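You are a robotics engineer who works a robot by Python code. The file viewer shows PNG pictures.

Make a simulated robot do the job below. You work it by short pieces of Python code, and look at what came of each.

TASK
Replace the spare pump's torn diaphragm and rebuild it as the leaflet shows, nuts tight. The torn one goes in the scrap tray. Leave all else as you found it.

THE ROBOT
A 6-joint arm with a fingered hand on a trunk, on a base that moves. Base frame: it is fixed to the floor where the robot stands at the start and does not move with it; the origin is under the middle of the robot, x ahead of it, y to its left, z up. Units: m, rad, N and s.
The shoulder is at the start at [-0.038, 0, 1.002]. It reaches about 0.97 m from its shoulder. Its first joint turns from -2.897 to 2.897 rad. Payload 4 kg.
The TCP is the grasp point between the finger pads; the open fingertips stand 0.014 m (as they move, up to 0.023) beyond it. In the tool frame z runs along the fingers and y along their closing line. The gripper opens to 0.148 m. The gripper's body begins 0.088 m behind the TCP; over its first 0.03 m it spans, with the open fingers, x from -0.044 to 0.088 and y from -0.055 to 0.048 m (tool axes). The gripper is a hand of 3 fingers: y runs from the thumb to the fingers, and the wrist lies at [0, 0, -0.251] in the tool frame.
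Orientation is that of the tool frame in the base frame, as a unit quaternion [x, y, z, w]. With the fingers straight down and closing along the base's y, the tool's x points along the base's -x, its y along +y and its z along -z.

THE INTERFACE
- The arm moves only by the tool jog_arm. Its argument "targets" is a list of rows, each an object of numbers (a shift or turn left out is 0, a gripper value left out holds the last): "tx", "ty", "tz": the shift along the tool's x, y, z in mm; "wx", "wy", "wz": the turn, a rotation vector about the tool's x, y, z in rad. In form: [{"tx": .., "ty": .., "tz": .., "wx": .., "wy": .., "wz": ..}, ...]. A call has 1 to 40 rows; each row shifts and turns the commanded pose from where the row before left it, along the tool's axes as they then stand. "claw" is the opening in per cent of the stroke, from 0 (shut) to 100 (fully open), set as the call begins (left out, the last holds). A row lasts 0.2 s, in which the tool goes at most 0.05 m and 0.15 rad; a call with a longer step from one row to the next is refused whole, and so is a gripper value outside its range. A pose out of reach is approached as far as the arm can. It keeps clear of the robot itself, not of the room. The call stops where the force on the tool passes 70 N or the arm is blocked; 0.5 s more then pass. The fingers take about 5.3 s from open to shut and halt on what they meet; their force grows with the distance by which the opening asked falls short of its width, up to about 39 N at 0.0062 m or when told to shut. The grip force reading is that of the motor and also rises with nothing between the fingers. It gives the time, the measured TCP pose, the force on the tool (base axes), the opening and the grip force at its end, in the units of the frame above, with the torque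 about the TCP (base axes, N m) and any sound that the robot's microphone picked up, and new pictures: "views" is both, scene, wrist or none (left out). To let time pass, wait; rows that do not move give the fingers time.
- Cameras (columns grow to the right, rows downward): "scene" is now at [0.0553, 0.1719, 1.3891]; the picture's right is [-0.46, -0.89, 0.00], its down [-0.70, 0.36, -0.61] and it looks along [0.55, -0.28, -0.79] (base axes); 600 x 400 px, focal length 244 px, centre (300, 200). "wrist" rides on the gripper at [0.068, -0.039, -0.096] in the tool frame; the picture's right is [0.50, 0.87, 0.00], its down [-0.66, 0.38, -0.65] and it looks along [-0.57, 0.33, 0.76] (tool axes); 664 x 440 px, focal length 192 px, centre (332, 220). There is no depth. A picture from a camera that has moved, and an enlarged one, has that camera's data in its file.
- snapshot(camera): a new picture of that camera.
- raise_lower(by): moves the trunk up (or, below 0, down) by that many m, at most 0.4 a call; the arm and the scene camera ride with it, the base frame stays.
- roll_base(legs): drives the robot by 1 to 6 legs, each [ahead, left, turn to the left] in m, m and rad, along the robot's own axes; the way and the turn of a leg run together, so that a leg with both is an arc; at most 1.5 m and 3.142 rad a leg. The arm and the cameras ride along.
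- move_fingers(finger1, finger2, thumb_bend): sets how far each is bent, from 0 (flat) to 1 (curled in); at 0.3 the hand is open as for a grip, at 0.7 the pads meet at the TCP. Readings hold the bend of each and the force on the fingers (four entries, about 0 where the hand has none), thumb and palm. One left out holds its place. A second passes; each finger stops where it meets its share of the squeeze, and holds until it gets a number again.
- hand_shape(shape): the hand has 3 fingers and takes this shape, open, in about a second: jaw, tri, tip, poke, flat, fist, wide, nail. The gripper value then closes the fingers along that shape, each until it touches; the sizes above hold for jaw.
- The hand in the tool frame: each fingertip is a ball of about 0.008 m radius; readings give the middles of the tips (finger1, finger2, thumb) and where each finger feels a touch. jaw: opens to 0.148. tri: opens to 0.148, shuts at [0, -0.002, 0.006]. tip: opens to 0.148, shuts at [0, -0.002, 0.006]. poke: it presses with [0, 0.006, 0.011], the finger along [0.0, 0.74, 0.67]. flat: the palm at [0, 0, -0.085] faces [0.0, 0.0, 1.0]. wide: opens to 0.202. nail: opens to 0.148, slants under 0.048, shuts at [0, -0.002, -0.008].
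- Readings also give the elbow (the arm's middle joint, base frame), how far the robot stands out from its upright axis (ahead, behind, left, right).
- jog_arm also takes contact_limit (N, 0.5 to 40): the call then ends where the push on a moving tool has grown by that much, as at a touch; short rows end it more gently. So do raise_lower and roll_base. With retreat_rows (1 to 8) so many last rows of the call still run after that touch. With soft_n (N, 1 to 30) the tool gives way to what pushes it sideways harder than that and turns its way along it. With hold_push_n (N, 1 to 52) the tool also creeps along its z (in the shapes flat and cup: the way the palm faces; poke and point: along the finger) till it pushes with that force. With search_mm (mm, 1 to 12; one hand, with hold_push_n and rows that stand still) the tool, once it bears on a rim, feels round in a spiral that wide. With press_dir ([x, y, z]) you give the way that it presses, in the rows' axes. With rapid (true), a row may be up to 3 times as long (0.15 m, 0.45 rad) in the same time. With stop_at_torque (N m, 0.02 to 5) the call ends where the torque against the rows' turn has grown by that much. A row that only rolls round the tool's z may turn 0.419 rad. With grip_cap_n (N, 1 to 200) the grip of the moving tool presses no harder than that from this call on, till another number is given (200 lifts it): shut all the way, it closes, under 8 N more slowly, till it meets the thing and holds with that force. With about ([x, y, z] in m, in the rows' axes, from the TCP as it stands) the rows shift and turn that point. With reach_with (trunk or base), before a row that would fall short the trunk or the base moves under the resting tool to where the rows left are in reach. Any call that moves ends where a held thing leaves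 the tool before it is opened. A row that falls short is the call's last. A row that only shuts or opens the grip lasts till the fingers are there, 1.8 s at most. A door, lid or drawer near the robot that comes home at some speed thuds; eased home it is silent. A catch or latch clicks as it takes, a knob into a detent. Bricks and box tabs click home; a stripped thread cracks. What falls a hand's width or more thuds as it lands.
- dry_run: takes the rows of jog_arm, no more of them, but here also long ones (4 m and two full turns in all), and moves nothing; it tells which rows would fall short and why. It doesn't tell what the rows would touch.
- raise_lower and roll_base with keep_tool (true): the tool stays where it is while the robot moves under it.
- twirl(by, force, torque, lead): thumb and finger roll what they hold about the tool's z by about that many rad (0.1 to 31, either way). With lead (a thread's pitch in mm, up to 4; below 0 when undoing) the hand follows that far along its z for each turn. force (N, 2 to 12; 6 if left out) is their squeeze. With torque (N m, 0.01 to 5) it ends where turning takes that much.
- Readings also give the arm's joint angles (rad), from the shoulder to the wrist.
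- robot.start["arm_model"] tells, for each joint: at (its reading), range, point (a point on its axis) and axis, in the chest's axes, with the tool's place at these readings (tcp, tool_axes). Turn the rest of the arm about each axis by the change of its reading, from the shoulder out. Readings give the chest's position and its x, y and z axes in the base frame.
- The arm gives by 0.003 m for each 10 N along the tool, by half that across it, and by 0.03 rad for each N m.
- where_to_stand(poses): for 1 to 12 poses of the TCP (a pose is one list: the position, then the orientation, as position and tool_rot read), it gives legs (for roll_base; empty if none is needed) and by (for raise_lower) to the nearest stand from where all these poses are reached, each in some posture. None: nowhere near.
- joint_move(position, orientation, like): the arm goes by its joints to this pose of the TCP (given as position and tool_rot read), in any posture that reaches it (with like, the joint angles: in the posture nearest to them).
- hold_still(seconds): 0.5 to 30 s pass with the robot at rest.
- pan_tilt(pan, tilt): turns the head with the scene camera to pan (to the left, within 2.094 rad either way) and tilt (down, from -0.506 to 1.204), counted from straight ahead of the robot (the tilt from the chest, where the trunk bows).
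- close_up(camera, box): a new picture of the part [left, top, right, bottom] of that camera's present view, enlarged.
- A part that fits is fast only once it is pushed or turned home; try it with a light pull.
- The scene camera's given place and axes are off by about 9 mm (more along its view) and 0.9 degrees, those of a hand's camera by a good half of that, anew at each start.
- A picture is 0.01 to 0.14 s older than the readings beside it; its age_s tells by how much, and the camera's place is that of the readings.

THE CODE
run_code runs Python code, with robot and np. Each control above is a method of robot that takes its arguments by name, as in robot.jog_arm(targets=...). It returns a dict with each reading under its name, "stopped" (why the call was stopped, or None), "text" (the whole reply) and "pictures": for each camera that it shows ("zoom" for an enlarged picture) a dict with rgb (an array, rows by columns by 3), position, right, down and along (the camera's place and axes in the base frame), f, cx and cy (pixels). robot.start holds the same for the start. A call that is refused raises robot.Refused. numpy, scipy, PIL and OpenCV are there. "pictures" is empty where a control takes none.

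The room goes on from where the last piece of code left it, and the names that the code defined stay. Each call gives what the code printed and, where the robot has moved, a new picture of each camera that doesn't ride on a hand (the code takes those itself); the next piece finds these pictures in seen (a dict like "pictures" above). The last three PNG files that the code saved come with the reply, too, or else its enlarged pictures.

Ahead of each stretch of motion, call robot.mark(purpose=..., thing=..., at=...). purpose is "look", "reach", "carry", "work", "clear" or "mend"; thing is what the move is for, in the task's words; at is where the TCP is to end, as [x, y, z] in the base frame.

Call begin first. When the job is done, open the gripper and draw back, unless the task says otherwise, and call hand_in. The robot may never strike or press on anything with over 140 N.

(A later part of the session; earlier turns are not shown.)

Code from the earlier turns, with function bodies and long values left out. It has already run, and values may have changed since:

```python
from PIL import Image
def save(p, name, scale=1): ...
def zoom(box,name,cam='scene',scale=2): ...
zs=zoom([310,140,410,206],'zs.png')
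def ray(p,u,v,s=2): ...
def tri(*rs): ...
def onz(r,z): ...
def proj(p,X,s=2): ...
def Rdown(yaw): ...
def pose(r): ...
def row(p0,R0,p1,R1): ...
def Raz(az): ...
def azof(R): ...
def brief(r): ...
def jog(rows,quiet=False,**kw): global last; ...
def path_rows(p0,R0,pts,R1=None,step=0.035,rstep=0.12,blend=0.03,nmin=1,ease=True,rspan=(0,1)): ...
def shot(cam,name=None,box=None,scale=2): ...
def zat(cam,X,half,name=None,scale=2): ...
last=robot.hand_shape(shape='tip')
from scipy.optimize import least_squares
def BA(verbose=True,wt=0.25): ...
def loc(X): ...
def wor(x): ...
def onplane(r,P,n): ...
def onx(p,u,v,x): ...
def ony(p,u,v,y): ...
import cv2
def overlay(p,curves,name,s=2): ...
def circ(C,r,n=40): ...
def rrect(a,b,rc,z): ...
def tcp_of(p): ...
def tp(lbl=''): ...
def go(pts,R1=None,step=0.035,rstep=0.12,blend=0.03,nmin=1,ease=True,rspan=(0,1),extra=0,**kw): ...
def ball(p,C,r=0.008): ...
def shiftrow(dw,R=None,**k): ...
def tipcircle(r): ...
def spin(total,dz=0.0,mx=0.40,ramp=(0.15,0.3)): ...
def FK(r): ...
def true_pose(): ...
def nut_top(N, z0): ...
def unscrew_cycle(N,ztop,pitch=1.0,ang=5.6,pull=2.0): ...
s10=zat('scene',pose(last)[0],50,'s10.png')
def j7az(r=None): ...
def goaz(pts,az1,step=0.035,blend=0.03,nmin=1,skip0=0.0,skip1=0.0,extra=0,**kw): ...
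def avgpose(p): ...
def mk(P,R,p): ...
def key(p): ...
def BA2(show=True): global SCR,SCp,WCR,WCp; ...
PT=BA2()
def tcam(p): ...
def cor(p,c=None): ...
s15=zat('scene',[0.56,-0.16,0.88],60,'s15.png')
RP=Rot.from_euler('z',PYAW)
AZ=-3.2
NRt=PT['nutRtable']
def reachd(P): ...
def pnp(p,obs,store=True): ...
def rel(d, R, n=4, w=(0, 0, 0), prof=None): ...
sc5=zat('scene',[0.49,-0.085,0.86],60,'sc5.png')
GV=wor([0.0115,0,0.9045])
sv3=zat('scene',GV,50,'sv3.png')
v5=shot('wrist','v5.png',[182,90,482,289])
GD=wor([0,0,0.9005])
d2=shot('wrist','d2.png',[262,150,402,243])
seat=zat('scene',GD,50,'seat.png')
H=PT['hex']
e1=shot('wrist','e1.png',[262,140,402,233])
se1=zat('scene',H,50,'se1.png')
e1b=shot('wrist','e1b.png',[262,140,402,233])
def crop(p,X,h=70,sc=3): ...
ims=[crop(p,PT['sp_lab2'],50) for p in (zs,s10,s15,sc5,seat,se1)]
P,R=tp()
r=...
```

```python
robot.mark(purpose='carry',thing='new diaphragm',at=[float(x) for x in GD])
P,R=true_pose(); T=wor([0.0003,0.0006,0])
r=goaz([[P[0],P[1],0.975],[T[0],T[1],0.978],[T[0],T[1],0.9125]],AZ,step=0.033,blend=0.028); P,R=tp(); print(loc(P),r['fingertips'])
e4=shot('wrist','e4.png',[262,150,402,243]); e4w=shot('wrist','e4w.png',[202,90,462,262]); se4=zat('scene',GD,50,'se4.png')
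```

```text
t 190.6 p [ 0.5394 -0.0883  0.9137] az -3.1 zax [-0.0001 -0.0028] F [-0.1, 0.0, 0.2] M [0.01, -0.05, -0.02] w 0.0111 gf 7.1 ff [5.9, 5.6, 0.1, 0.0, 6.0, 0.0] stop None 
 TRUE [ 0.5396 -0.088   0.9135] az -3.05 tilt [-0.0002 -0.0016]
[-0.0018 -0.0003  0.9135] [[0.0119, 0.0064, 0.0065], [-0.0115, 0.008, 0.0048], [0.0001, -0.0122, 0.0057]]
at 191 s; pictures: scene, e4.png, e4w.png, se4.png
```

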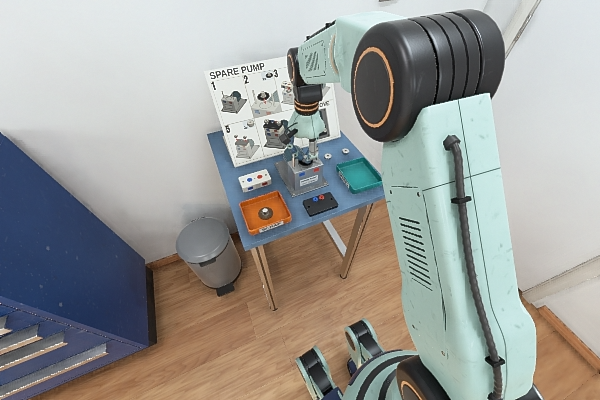

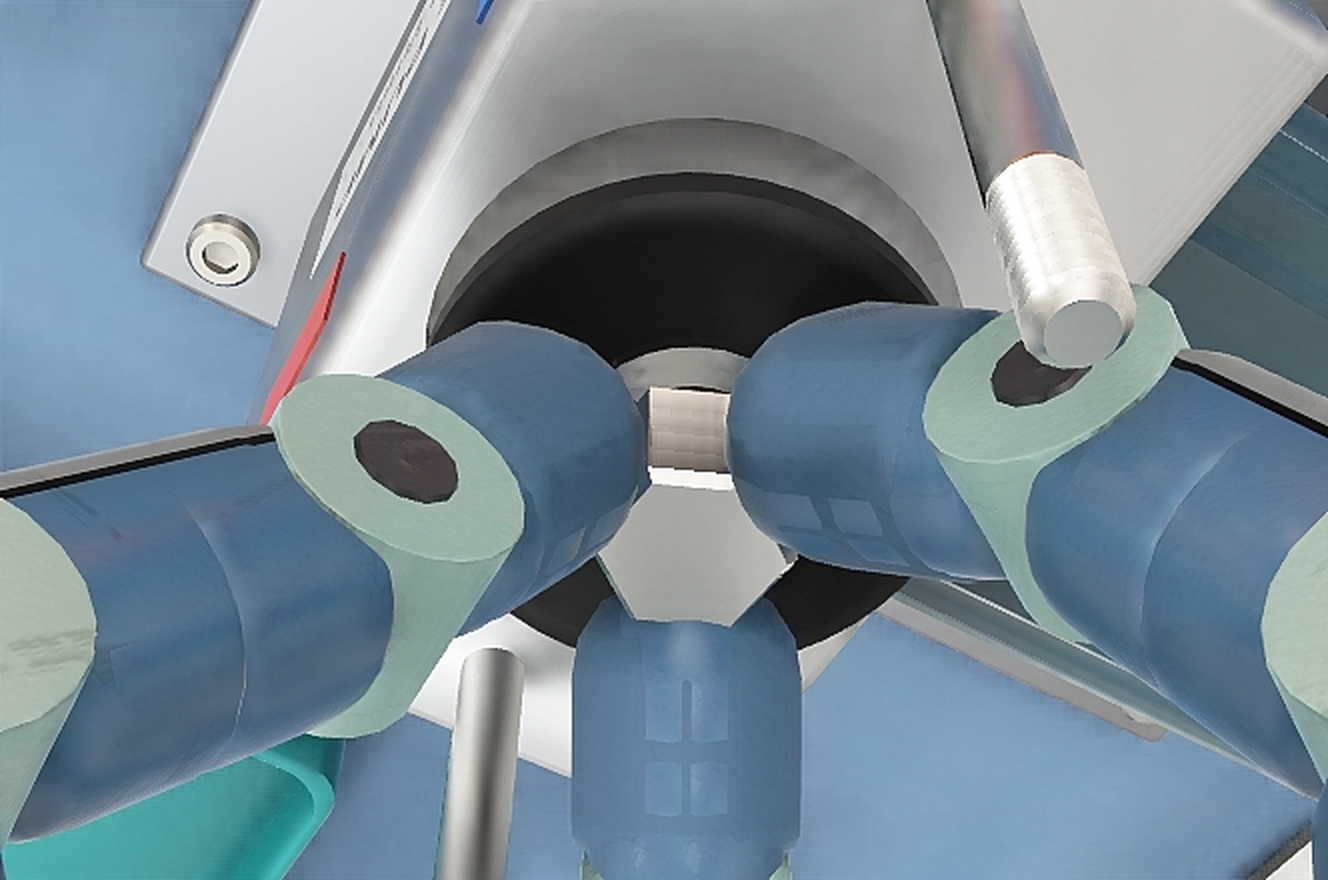

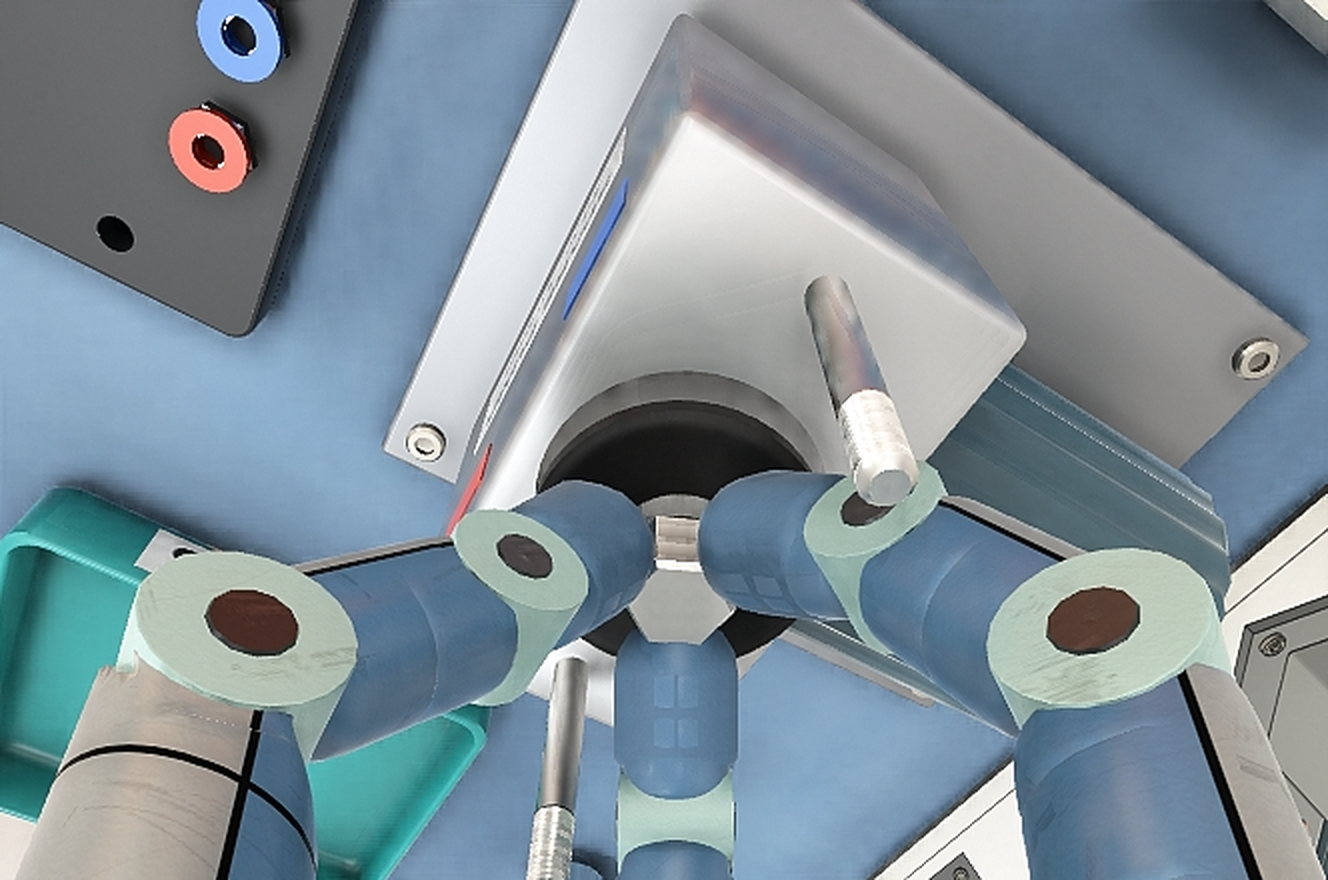

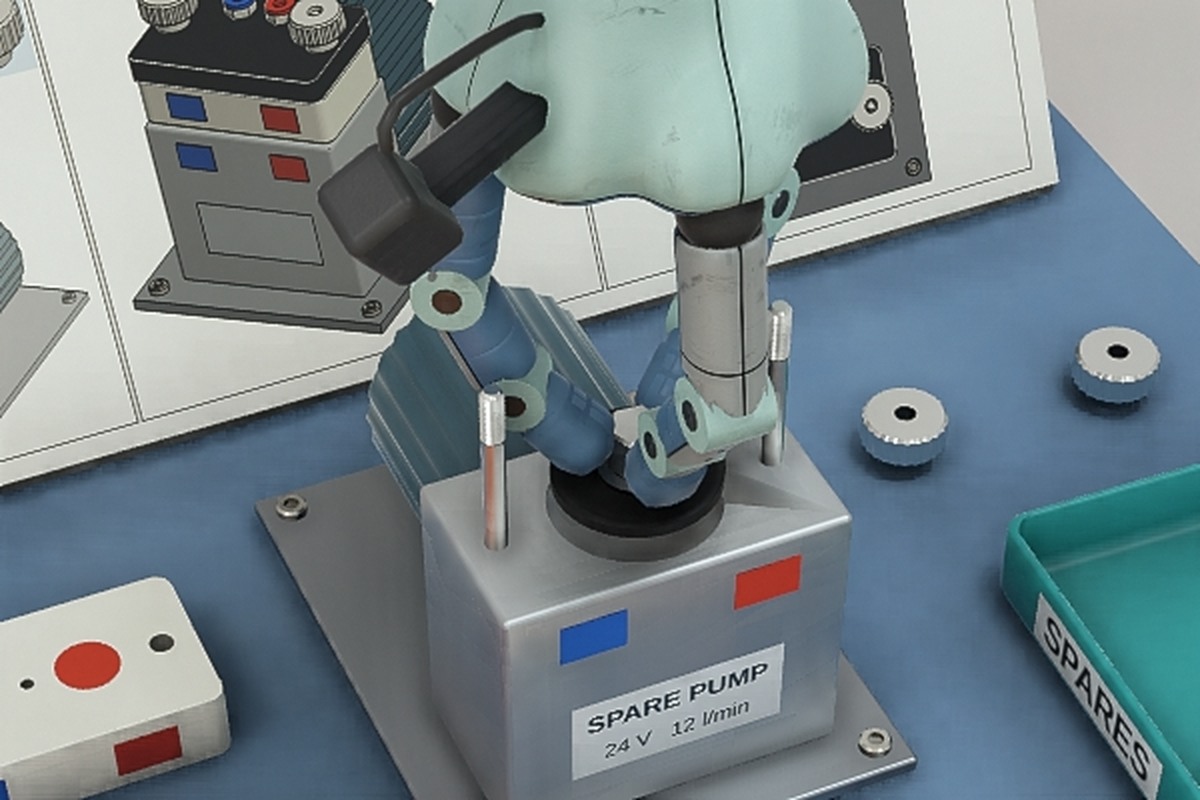

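```python
P,R=pnp(e4,[('studL',1084,334),('screwFR',222,255),('screwBL',1258,359,e4w)]); e4w['fit']=e4['fit']
from scipy.ndimage import map_coordinates, gaussian_filter
def edgepts(p,C,rad,angs,sign,win=10):
    g=gaussian_filter(np.asarray(p['rgb'],float).mean(2),0.7); c=cor(p); out=[]
    for a in np.radians(angs):
        f=lambda a: proj(c,np.array(C)+rad*np.array([np.cos(a),np.sin(a),0]),1)
        q=f(a); t=f(a+0.01)-q; n=np.array([t[1],-t[0]]); n/=np.linalg.norm(n)
        if n@(q-proj(c,C,1))<0: n=-n
        s=np.arange(-win,win,0.2); v=map_coordinates(g,[(q[1]+n[1]*s-0.5),(q[0]+n[0]*s-0.5)],order=1); d=np.gradient(np.log(v+15))
        i=np.argmax(d*sign if sign else abs(d)); out.append((p,)+tuple((q+n*s[i])*2))
    return out
def fitcirc(pts,C0,rad=None,z=None):
    def res(x):
        zz=x[2] if z is None else z; rr=x[3] if rad is None else rad
        return np.r_[[(np.linalg.norm(onz(ray(cc[id(p)],u,v),zz)[:2]-x[:2])-rr)*1000 for p,u,v in pts],(x[2]-C0[2]),(x[3]-0.02)]
    cc={id(p):cor(p) for p,u,v in pts}
    s=least_squares(res,np.r_[C0,0.022],x_scale=1e-3,loss='soft_l1',f_scale=0.2); print('circle loc',loc(s.x[:3]),'r',round(s.x[3],5),'res',np.round(s.fun[:-2],1)); return s.x[:3]
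seatw=edgepts(e4,wor([0,0,0.8855]),0.0228,range(50,190,10),0,5); seats=edgepts(se4,wor([0,0,0.8855]),0.0228,range(70,240,12),1,3)
Cs=fitcirc(seatw+seats,wor([0,0,0.8855]))
C0=wor([-0.0012,0,0.893])
dw=edgepts(e4,C0,0.022,range(70,170,10),1,9); ds=edgepts(se4,C0,0.022,range(80,230,12),1,4)
Cd=fitcirc(dw+ds,C0); Cd=fitcirc(dw+ds,C0,rad=0.022)
print('hex top',loc(onz(ray(cor(e4),688,555),Cd[2]+0.0185)))
```

```text
pnp [ 0.5397 -0.0876  0.9136] loc [-0.0017  0.0002  0.9136] az -3.05 tilt [ 0.0014 -0.0008] d [ 0.1  0.5  0.1  0.8 -1.7 -0. ] res [-0.6 -0.2  0.4 -0.7  2.4  1.7]
circle loc [-0.      0.0001  0.8847] r 0.02237 res [ 0.  -0.   0.   0.  -0.1 -0.1 -0.1 -0.1 -0.1 -0.   0.   0.   0.   0.1  0.1  0.2  0.1 -0.  -0.   0.2  0.2 -0.2 -0.3  0.   0.1  0.2 -0.  -0.1 -0.1]
circle loc [-0.0007  0.      0.8929] r 0.0216 res [-0.  -0.  -0.   0.  -0.  -0.1 -0.1  0.1  0.   0.  -0.   0.1  0.1  0.  -0.1 -0.   0.2 -0.  -0.1 -0.1 -0.   0.   0. ]
circle loc [-0.0004 -0.0002  0.893 ] r 0.02 res [-0.3 -0.2 -0.1 -0.  -0.  -0.  -0.   0.1  0.   0.  -0.2  0.1  0.1  0.1  0.   0.1  0.3  0.1 -0.1 -0.1 -0.1 -0.2 -0.3]
hex top [-0.0016  0.0009  0.9115]
at 191 s; pictures: none, as the robot has not moved
```

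```python
r=jog(rel(RP.apply([0.0005,-0.0003,-0.0058]),Raz(AZ),3),contact_limit=3); P,R=tp(); print(loc(P))
e5=shot('wrist','e5.png',[262,150,402,243]); se5=zat('scene',GD,50,'se5.png')
seatw=edgepts(e5,wor([0,0,0.8847]),0.0224,range(80,160,10),0,4); seats=edgepts(se5,wor([0,0,0.8847]),0.0224,range(100,210,12),1,2)
C0=wor([0,0,0.887])
dw=edgepts(e5,C0,0.0216,range(70,170,10),1,7); ds=edgepts(se5,C0,0.0216,range(80,230,12),1,3)
Cd=fitcirc(dw+ds,C0,rad=0.0216)
```

```text
t 191.6 p [ 0.5422 -0.0876  0.9088] az -3.1 zax [-0.0001 -0.0028] F [0.3, 0.0, 0.1] M [0.03, -0.02, 0.0] w 0.0106 gf 6.9 ff [5.7, 5.5, 0.0, 0.0, 5.9, 0.0] stop None 
 TRUE [ 0.5424 -0.0883  0.9082] az -3.07 tilt [-0.0006 -0.0022]
[ 0.0011 -0.0004  0.9082]
circle loc [0.0003 0.0003 0.8887] r 0.02 res [-0.1 -0.4 -0.5 -0.2  1.   1.   1.7 -0.1 -0.1 -0.4  1.6  2.3 -0.1  0.  -0.3 -0.3  0.1  3.9  3.8 -0.2 -0.2 -0.3  2. ]
at 192 s; pictures: scene, e5.png, se5.png
```

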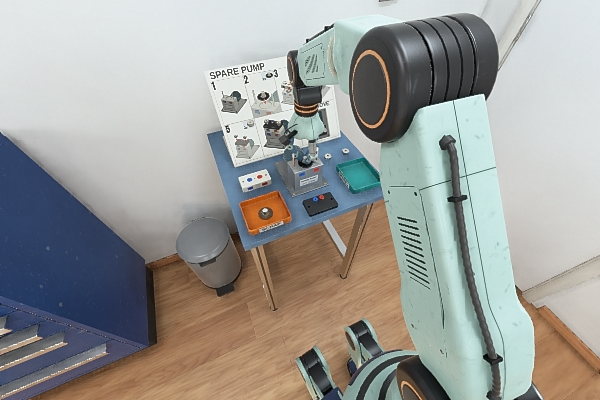

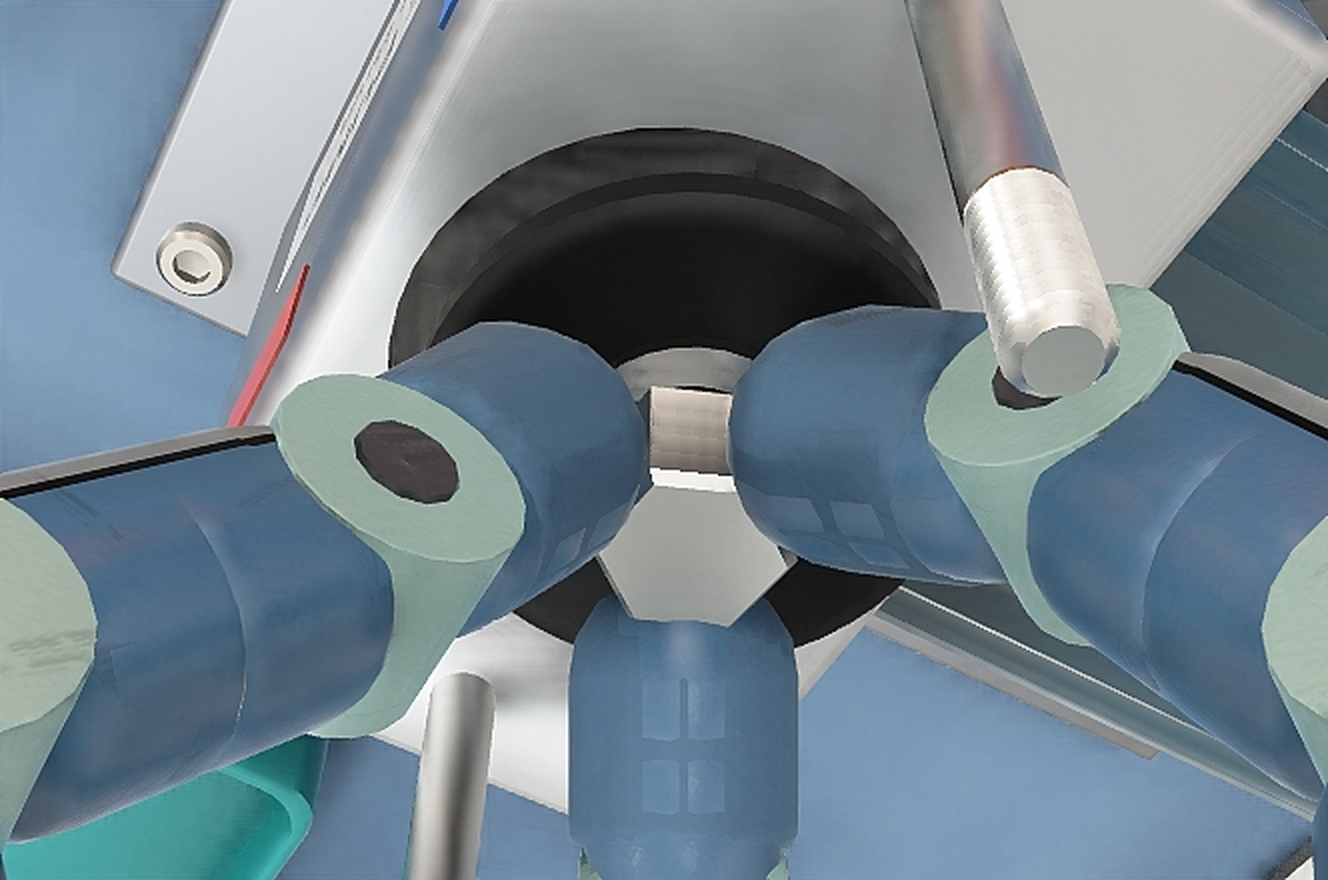

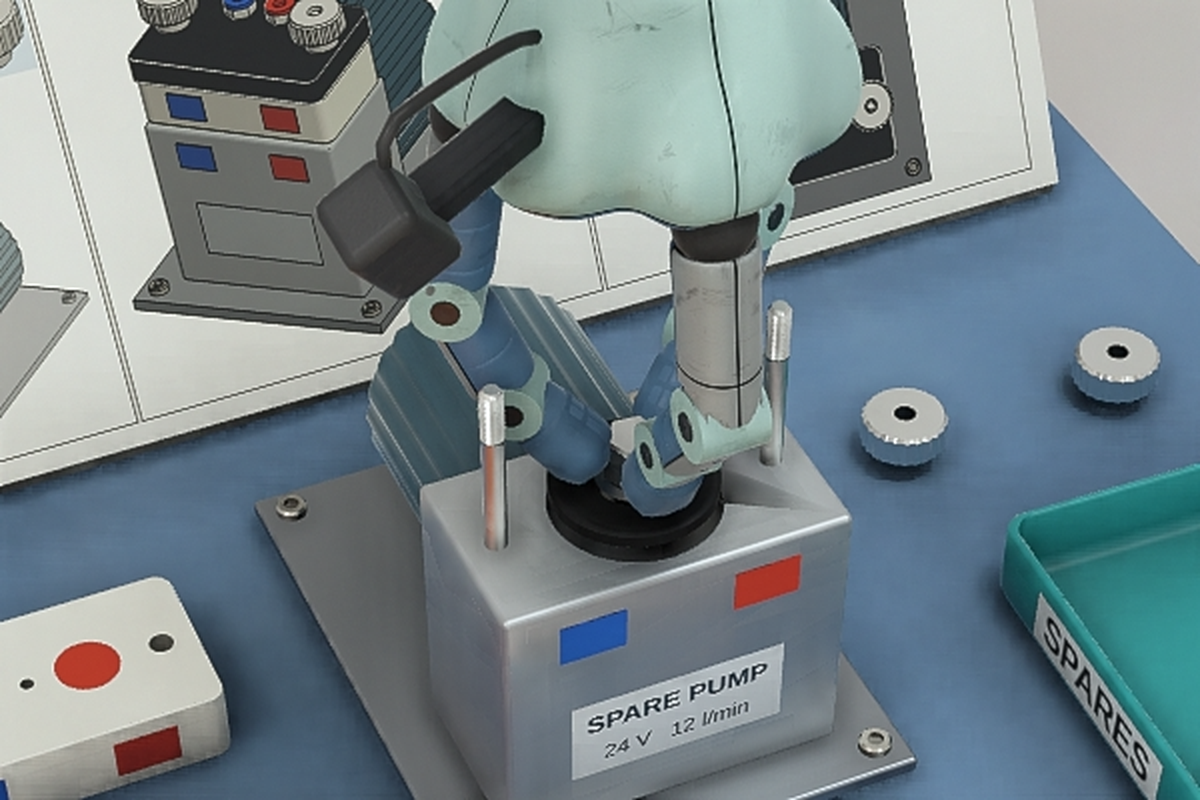

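```python
P,R=pnp(e5,[('studL',1063,361),('screwFR',192,264)])
rows=rel(RP.apply([-0.0018,0.0004,-0.001]),Raz(AZ),2)+[dict(tz=1.0)]*9
r=jog(rows,contact_limit=2.5); P,R=tp(); print(loc(P),r['fingertips'])
e6=shot('wrist','e6.png',[262,150,402,243]); se6=zat('scene',GD,50,'se6.png')
```

```text
pnp [ 0.5427 -0.0883  0.9076] loc [ 0.0013 -0.0004  0.9076] az -3.06 tilt [ 0.0001 -0.0011] d [ 0.3  0.  -0.5  1.1 -0.8  0.1] res [-0.4  0.3  1.5 -1. ]
t 194.0 p [ 0.5406 -0.0871  0.9006] az -3.1 zax [ 0.0014 -0.0015] F [-0.9, 0.8, 1.1] M [0.01, 0.02, 0.01] w 0.0103 gf 8.0 ff [7.0, 7.0, 0.0, 0.0, 7.3, 0.1] stop stopped in row 9: the force on the tool changed by as much as was asked; the commanded pose now lies on the row's line, as far along as the tool got 
 TRUE [ 0.5407 -0.0875  0.9014] az -3.08 tilt [ 0.0002 -0.0005]
[-0.0007  0.0003  0.9014] [[0.0117, 0.0069, 0.0057], [-0.0114, 0.0073, 0.0046], [0.0001, -0.0122, 0.0057]]
at 194 s; pictures: scene, e6.png, se6.png
```

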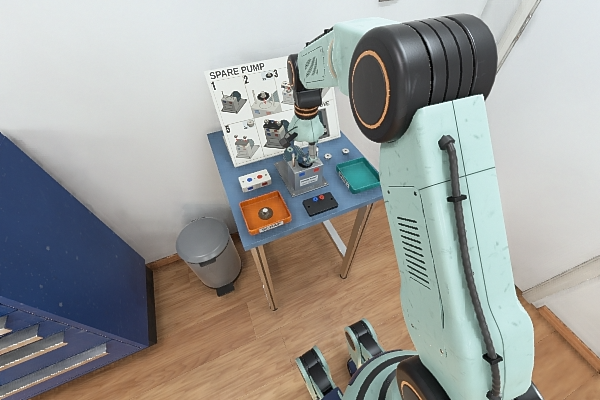

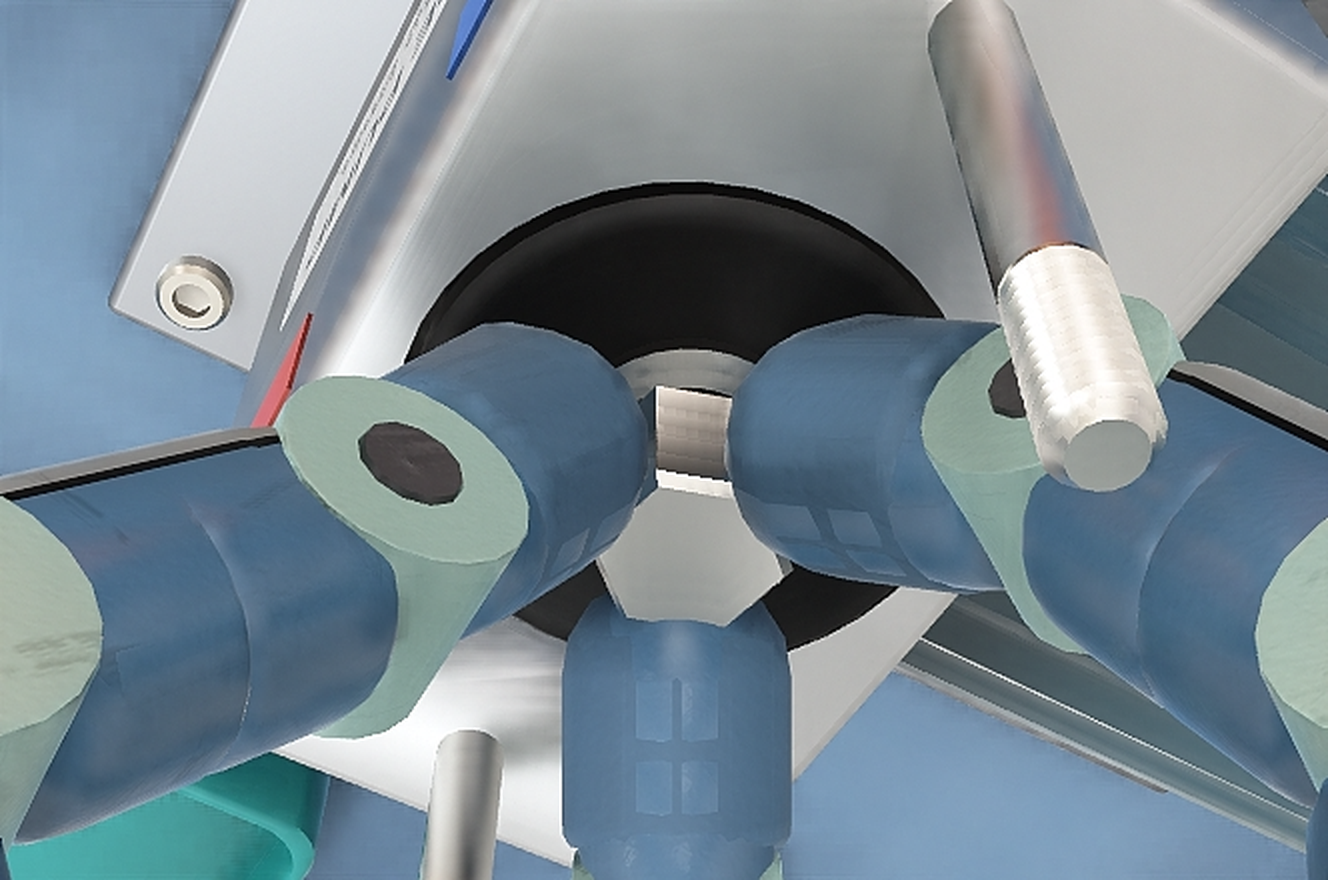

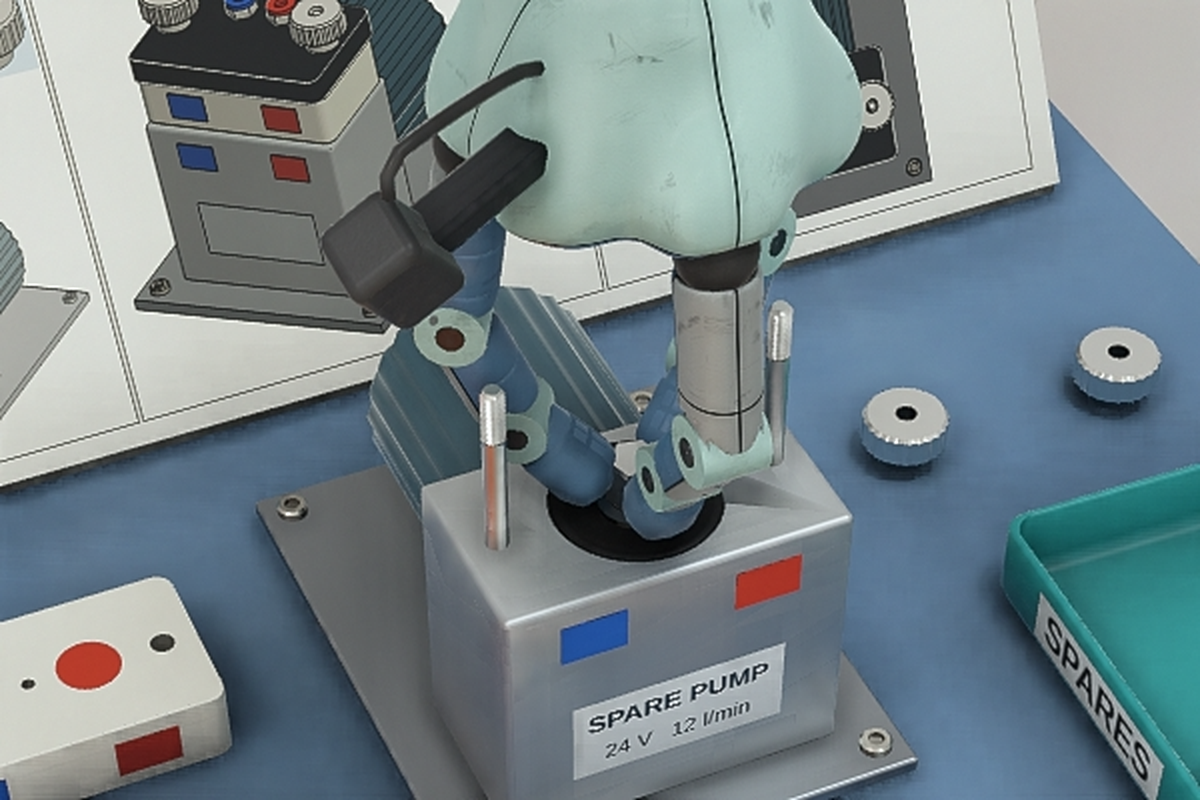

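```python
r=jog([dict(tz=0.6),dict(tz=0.6)],contact_limit=5); P,R=tp()
robot.mark(purpose='clear',thing='new diaphragm',at=[float(GD[0]),float(GD[1]),0.965])
r=jog([{}],claw=18); tp()
e7=shot('wrist','e7.png',[262,150,402,243]); se7=zat('scene',GD,50,'se7.png')
```

```text
t 194.5 p [ 0.5406 -0.0871  0.9007] az -3.1 zax [ 0.0014 -0.0015] F [-0.9, 0.5, 1.7] M [-0.01, 0.01, -0.04] w 0.0102 gf 6.9 ff [6.0, 5.8, 0.0, 0.0, 6.2, 0.1] stop None 
 TRUE [ 0.5407 -0.0875  0.9014] az -3.08 tilt [ 0.0002 -0.0005]
t 195.5 p [ 0.5406 -0.0889  0.9004] az -3.1 zax [-0.0001 -0.0028] F [0.1, 0.5, -0.4] M [-0.03, 0.01, -0.02] w 0.026 gf 0.1 ff [0.1, 0.0, 0.0, 0.1, 0.0, 0.0] stop None 
 TRUE [ 0.5403 -0.0886  0.9004] az -3.04 tilt [-0.0006 -0.0005]
at 196 s; pictures: scene, e7.png, se7.png
```

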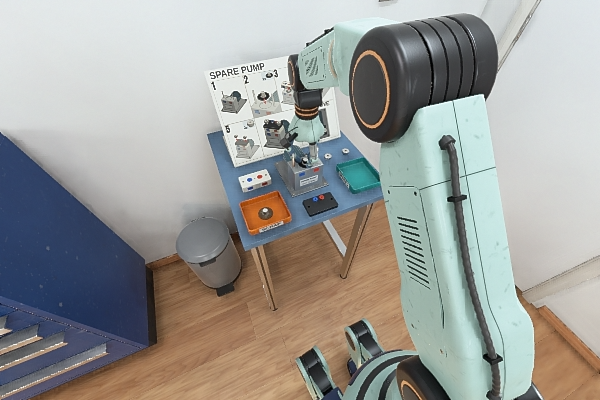

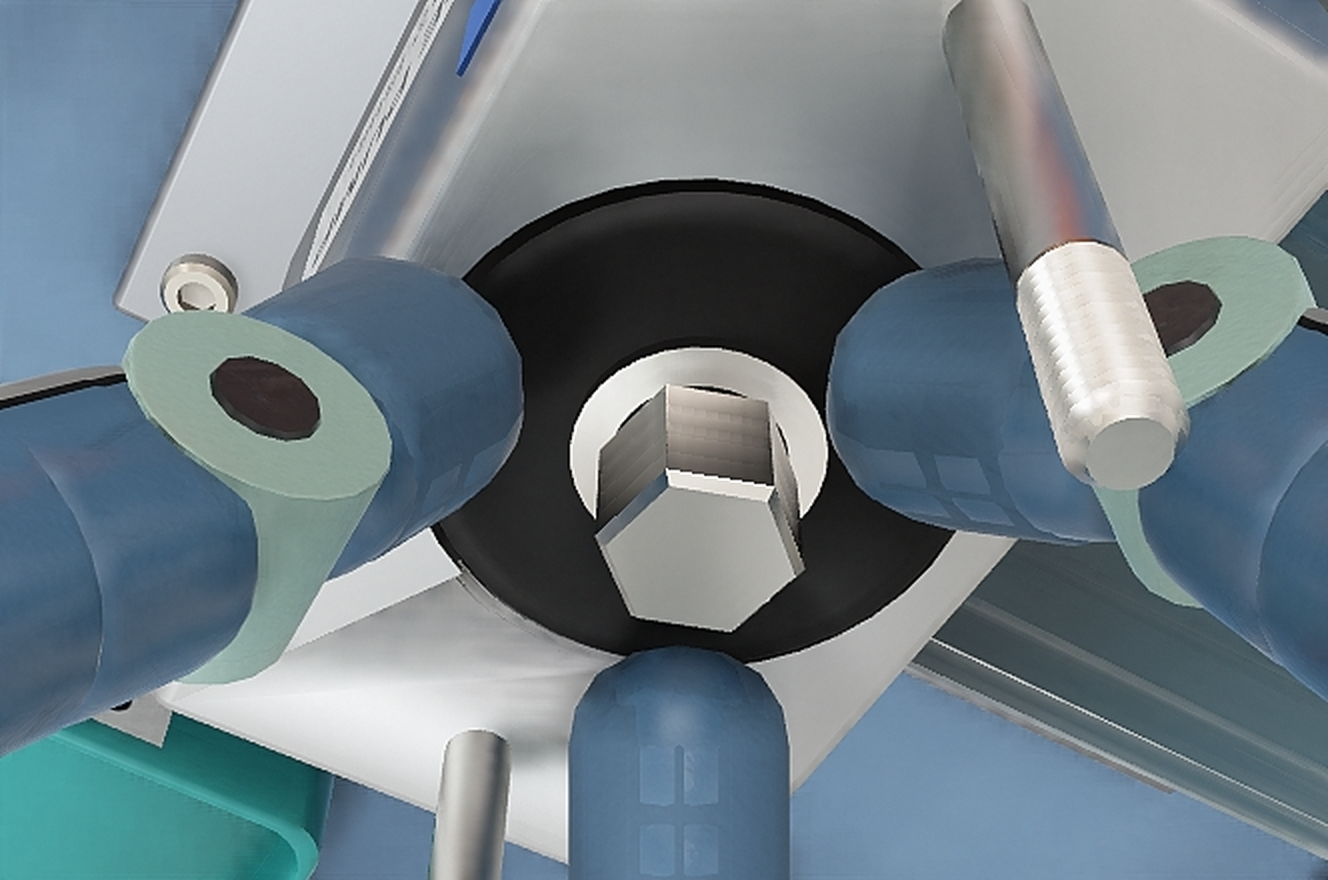

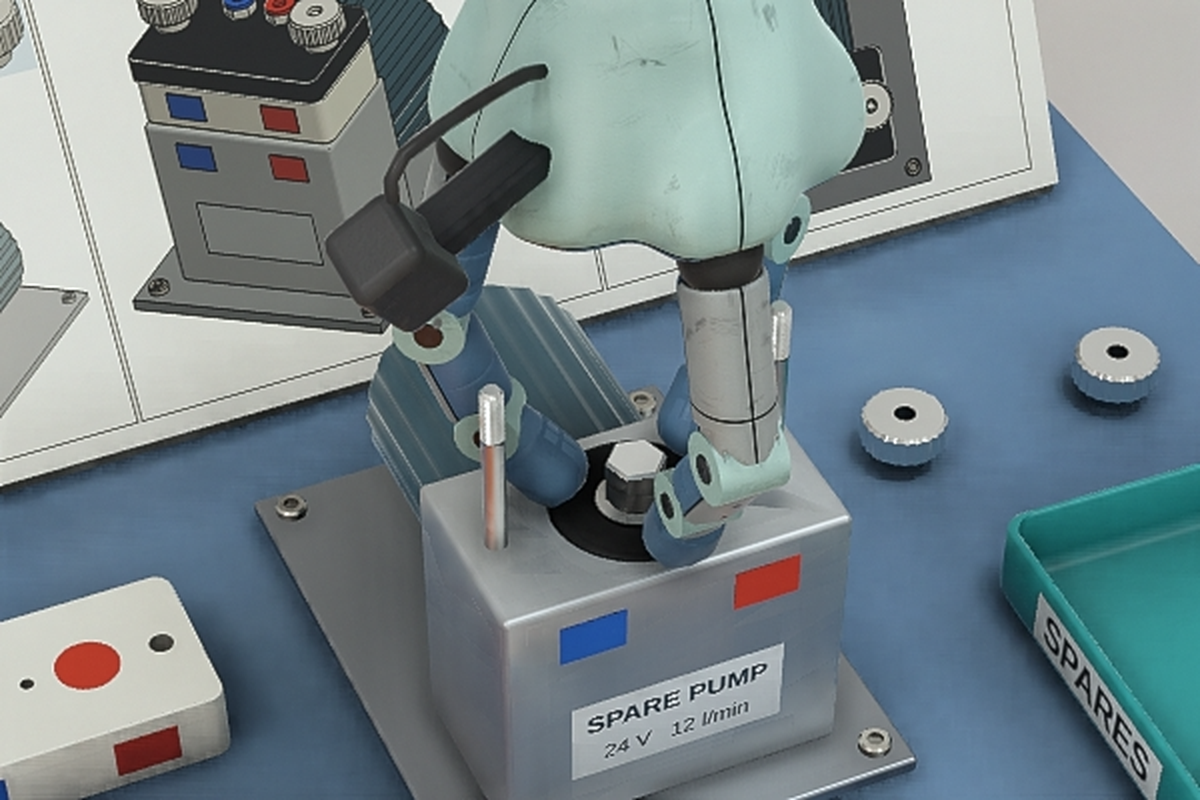

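```python
P,R=pnp(e7,[('studL',1129,453),('screwFR',197,294)])
h,e=tri(ray(cor(e7),699,557),ray(cor(se7),637,457)); print('new hex top',loc(h),e)
pnp(d2,[('studL',1076,461),('screwFR',181,296)])
h,e=tri(ray(cor(d2),666,555),ray(cor(sv3),654,501)); print('old hex top',loc(h),e)
r=jog(rel([0,0,0.04],Raz(AZ),3)); tp()
e8=shot('wrist','e8.png',[242,110,422,229]); se8=zat('scene',GD,50,'se8.png')
```

```text
pnp [ 0.5409 -0.0888  0.9004] loc [-0.0005 -0.001   0.9004] az -3.02 tilt [-0.0002 -0.0009] d [ 0.5 -0.2  0.  -0.4 -0.4  0.4] res [-0.1 -0.1  0.6  0.8]
new hex top [ 0.0005 -0.0003  0.8983] [0.2, 0.2]
pnp [ 0.5426 -0.0873  0.9008] loc [0.0012 0.0006 0.9008] az -3.11 tilt [ 0.0008 -0.0035] d [ 0.2 -0.3  0.2  0.3 -0.1  0. ] res [-0.1  0.2  0.3 -0.1]
old hex top [0.     0.0003 0.8982] [0.1, 0.1]
t 196.5 p [ 0.5407 -0.0847  0.9415] az -3.5 zax [ 0.0014 -0.0015] F [-0.7, -0.9, 0.1] M [0.01, 0.03, -0.02] w 0.0256 gf 0.1 ff [0.0, 0.0, 0.0, 0.0, 0.0, 0.1] stop None 
 TRUE [ 0.5404 -0.0857  0.9414] az -3.51 tilt [ 0.0022 -0.0016]
at 197 s; pictures: scene, e8.png, se8.png
```

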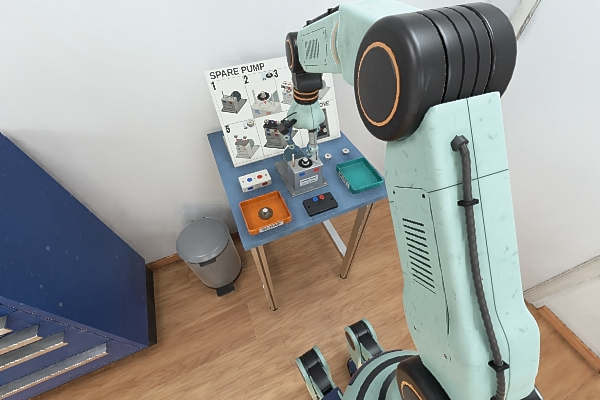

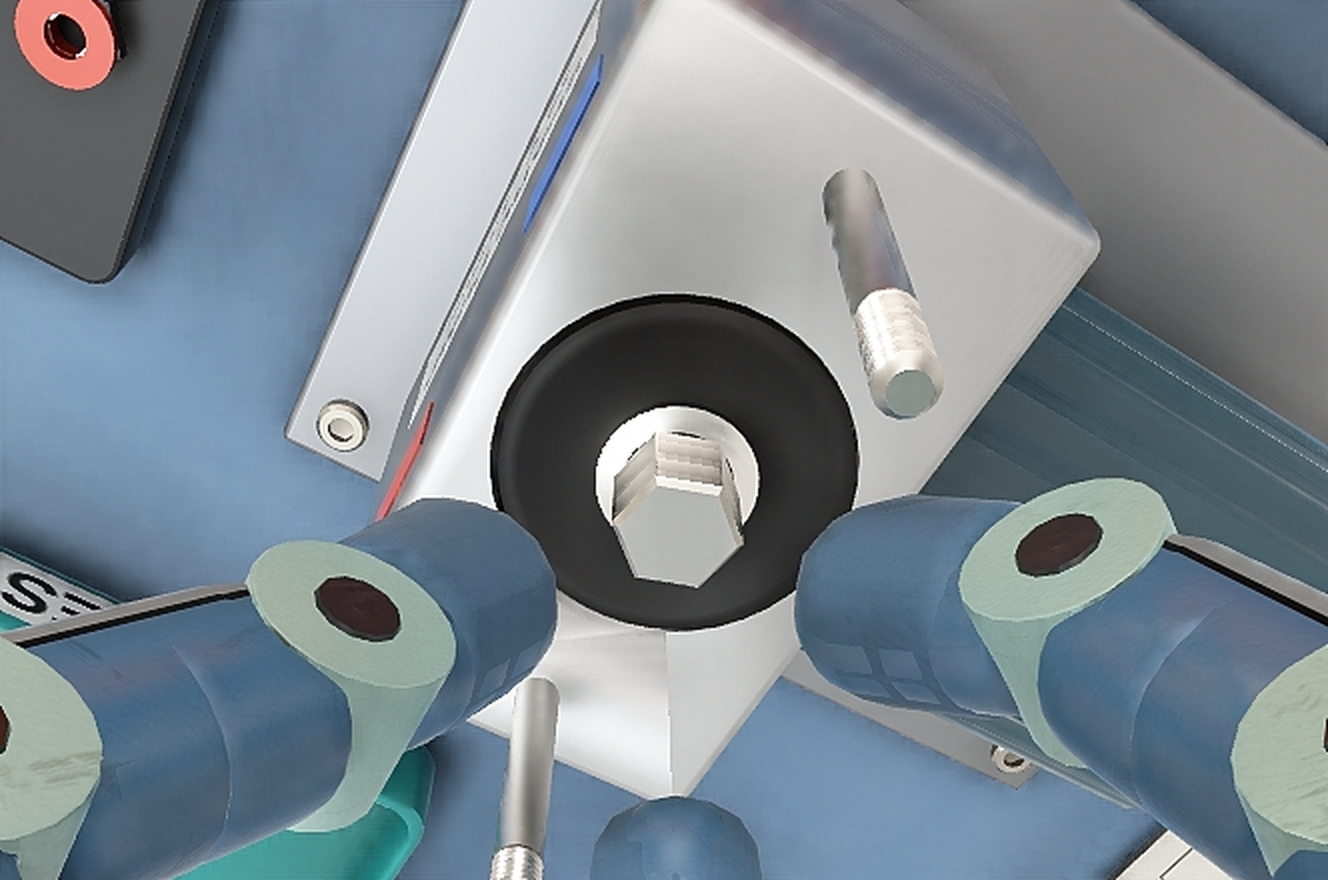

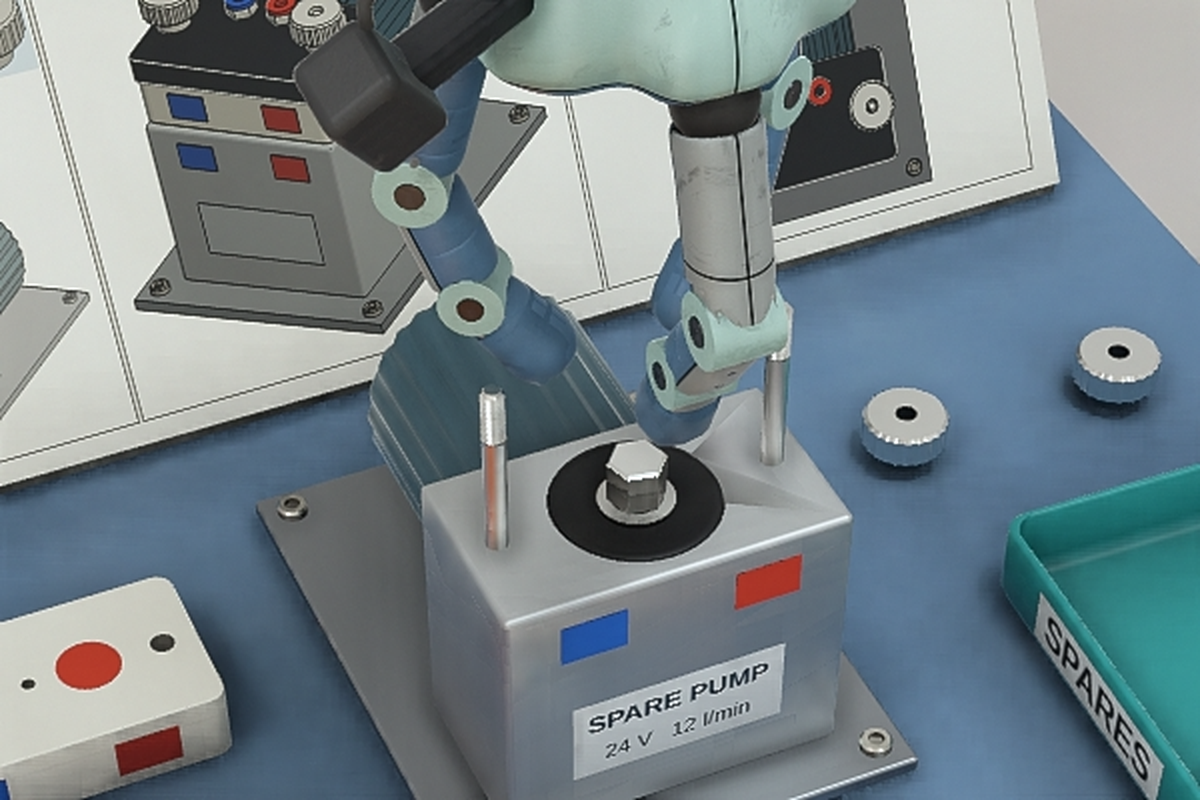

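```python
vc=onz(ray(cor(v5),591,515),0.8209); hl=onz(ray(cor(v5),734,294),0.8209); hr=onz(ray(cor(v5),490,669),0.8209)
yaw=np.degrees(np.arctan2(*(hl-hr)[1::-1]))-90; print(vc,(hl+hr)/2,np.linalg.norm(hl-hr),yaw)
T=vc+RP.apply([0.0118,0,0]); T[2]=0.8185
robot.mark(purpose='reach',thing='valve plate',at=[float(x) for x in T])
P,R=true_pose()
r=goaz([[P[0],P[1],0.972],[T[0],T[1],0.962],T],AZ,step=0.03,blend=0.03,claw=62,extra=2); P,R=tp(); print(P-T,'out of reach' in r['text'])
v6=shot('wrist','v6.png',[182,90,482,289])
```

```text
[0.6124 0.0581 0.8209] [0.6123 0.0582 0.8209] 0.07613988735611145 -3.289803681864015
t 200.1 p [0.6233 0.0556 0.8177] az -3.2 zax [-0.0015 -0.0042] F [0.2, -0.1, -0.3] M [-0.04, 0.02, 0.0] w 0.0925 gf 0.1 ff [0.1, 0.0, 0.0, 0.1, 0.1, 0.0] stop None 
 TRUE [0.6231 0.055  0.8173] az -3.08 tilt [-0.0025 -0.0039]
[-0.0011 -0.0025 -0.0012] False
at 200 s; pictures: scene, v6.png
```

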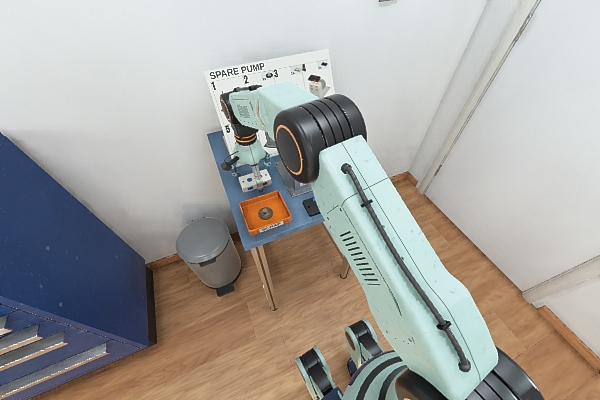

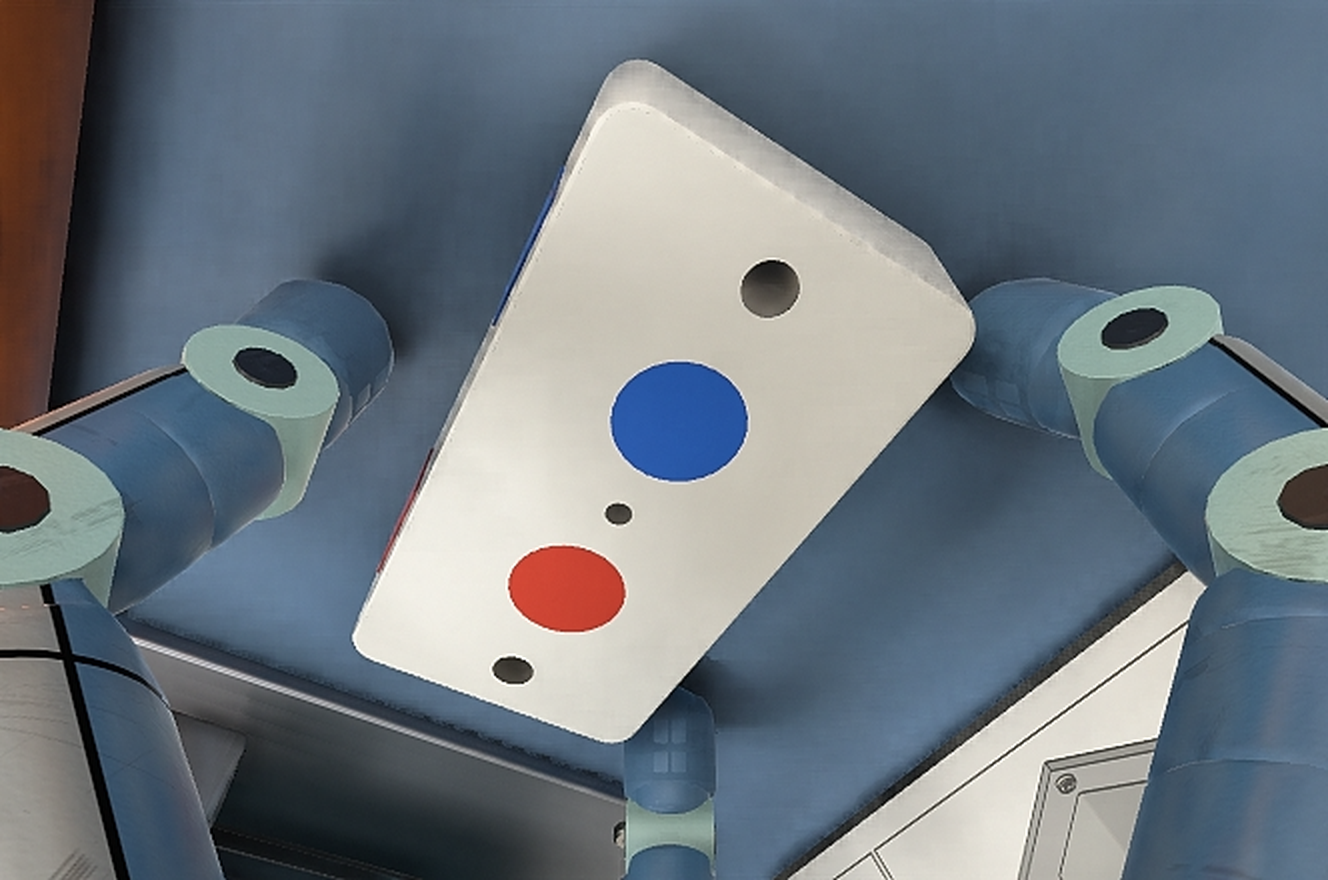

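```python
r=jog([shiftrow([1.3,2.5,0.6]),{},{},{}],claw=0,grip_cap_n=11); P,R=tp(); print(r['fingertips'],r.get('touch'))
v7=shot('wrist','v7.png',[182,90,482,289])
if min(r['finger forces'][0],r['finger forces'][1],r['finger forces'][4])>3:
    T=wor([0.0135,0.0004,0.9585])
    robot.mark(purpose='carry',thing='valve plate',at=[float(T[0]),float(T[1]),0.9045])
    r=goaz([[P[0],P[1],0.972],[T[0],T[1],0.974],T],AZ,step=0.028,blend=0.04,extra=3); P,R=tp(); print(loc(P),r['fingertips'],r.get('touch'))
v8=shot('wrist','v8.png',[182,90,482,289]); sv8=zat('scene',GV,50,'sv8.png')
```

```text
t 201.4 p [0.6253 0.0587 0.8175] az -3.2 zax [-0.0015 -0.0042] F [0.4, 0.1, 0.2] M [-0.01, -0.03, 0.01] w 0.0705 gf 7.8 ff [0.7, 0.4, 0.0, 0.0, 1.0, 0.0] stop None 
 TRUE [0.6253 0.0581 0.8173] az -3.11 tilt [-0.0018 -0.0035]
[[0.0343, 0.0211, 0.0067], [-0.037, 0.021, 0.0065], [0.0, -0.0446, 0.0064]] [[0.0347, 0.014, 0.0053], None, [0.0004, -0.0379, 0.0058]]
at 201 s; pictures: scene, v7.png, v8.png, sv8.png
```

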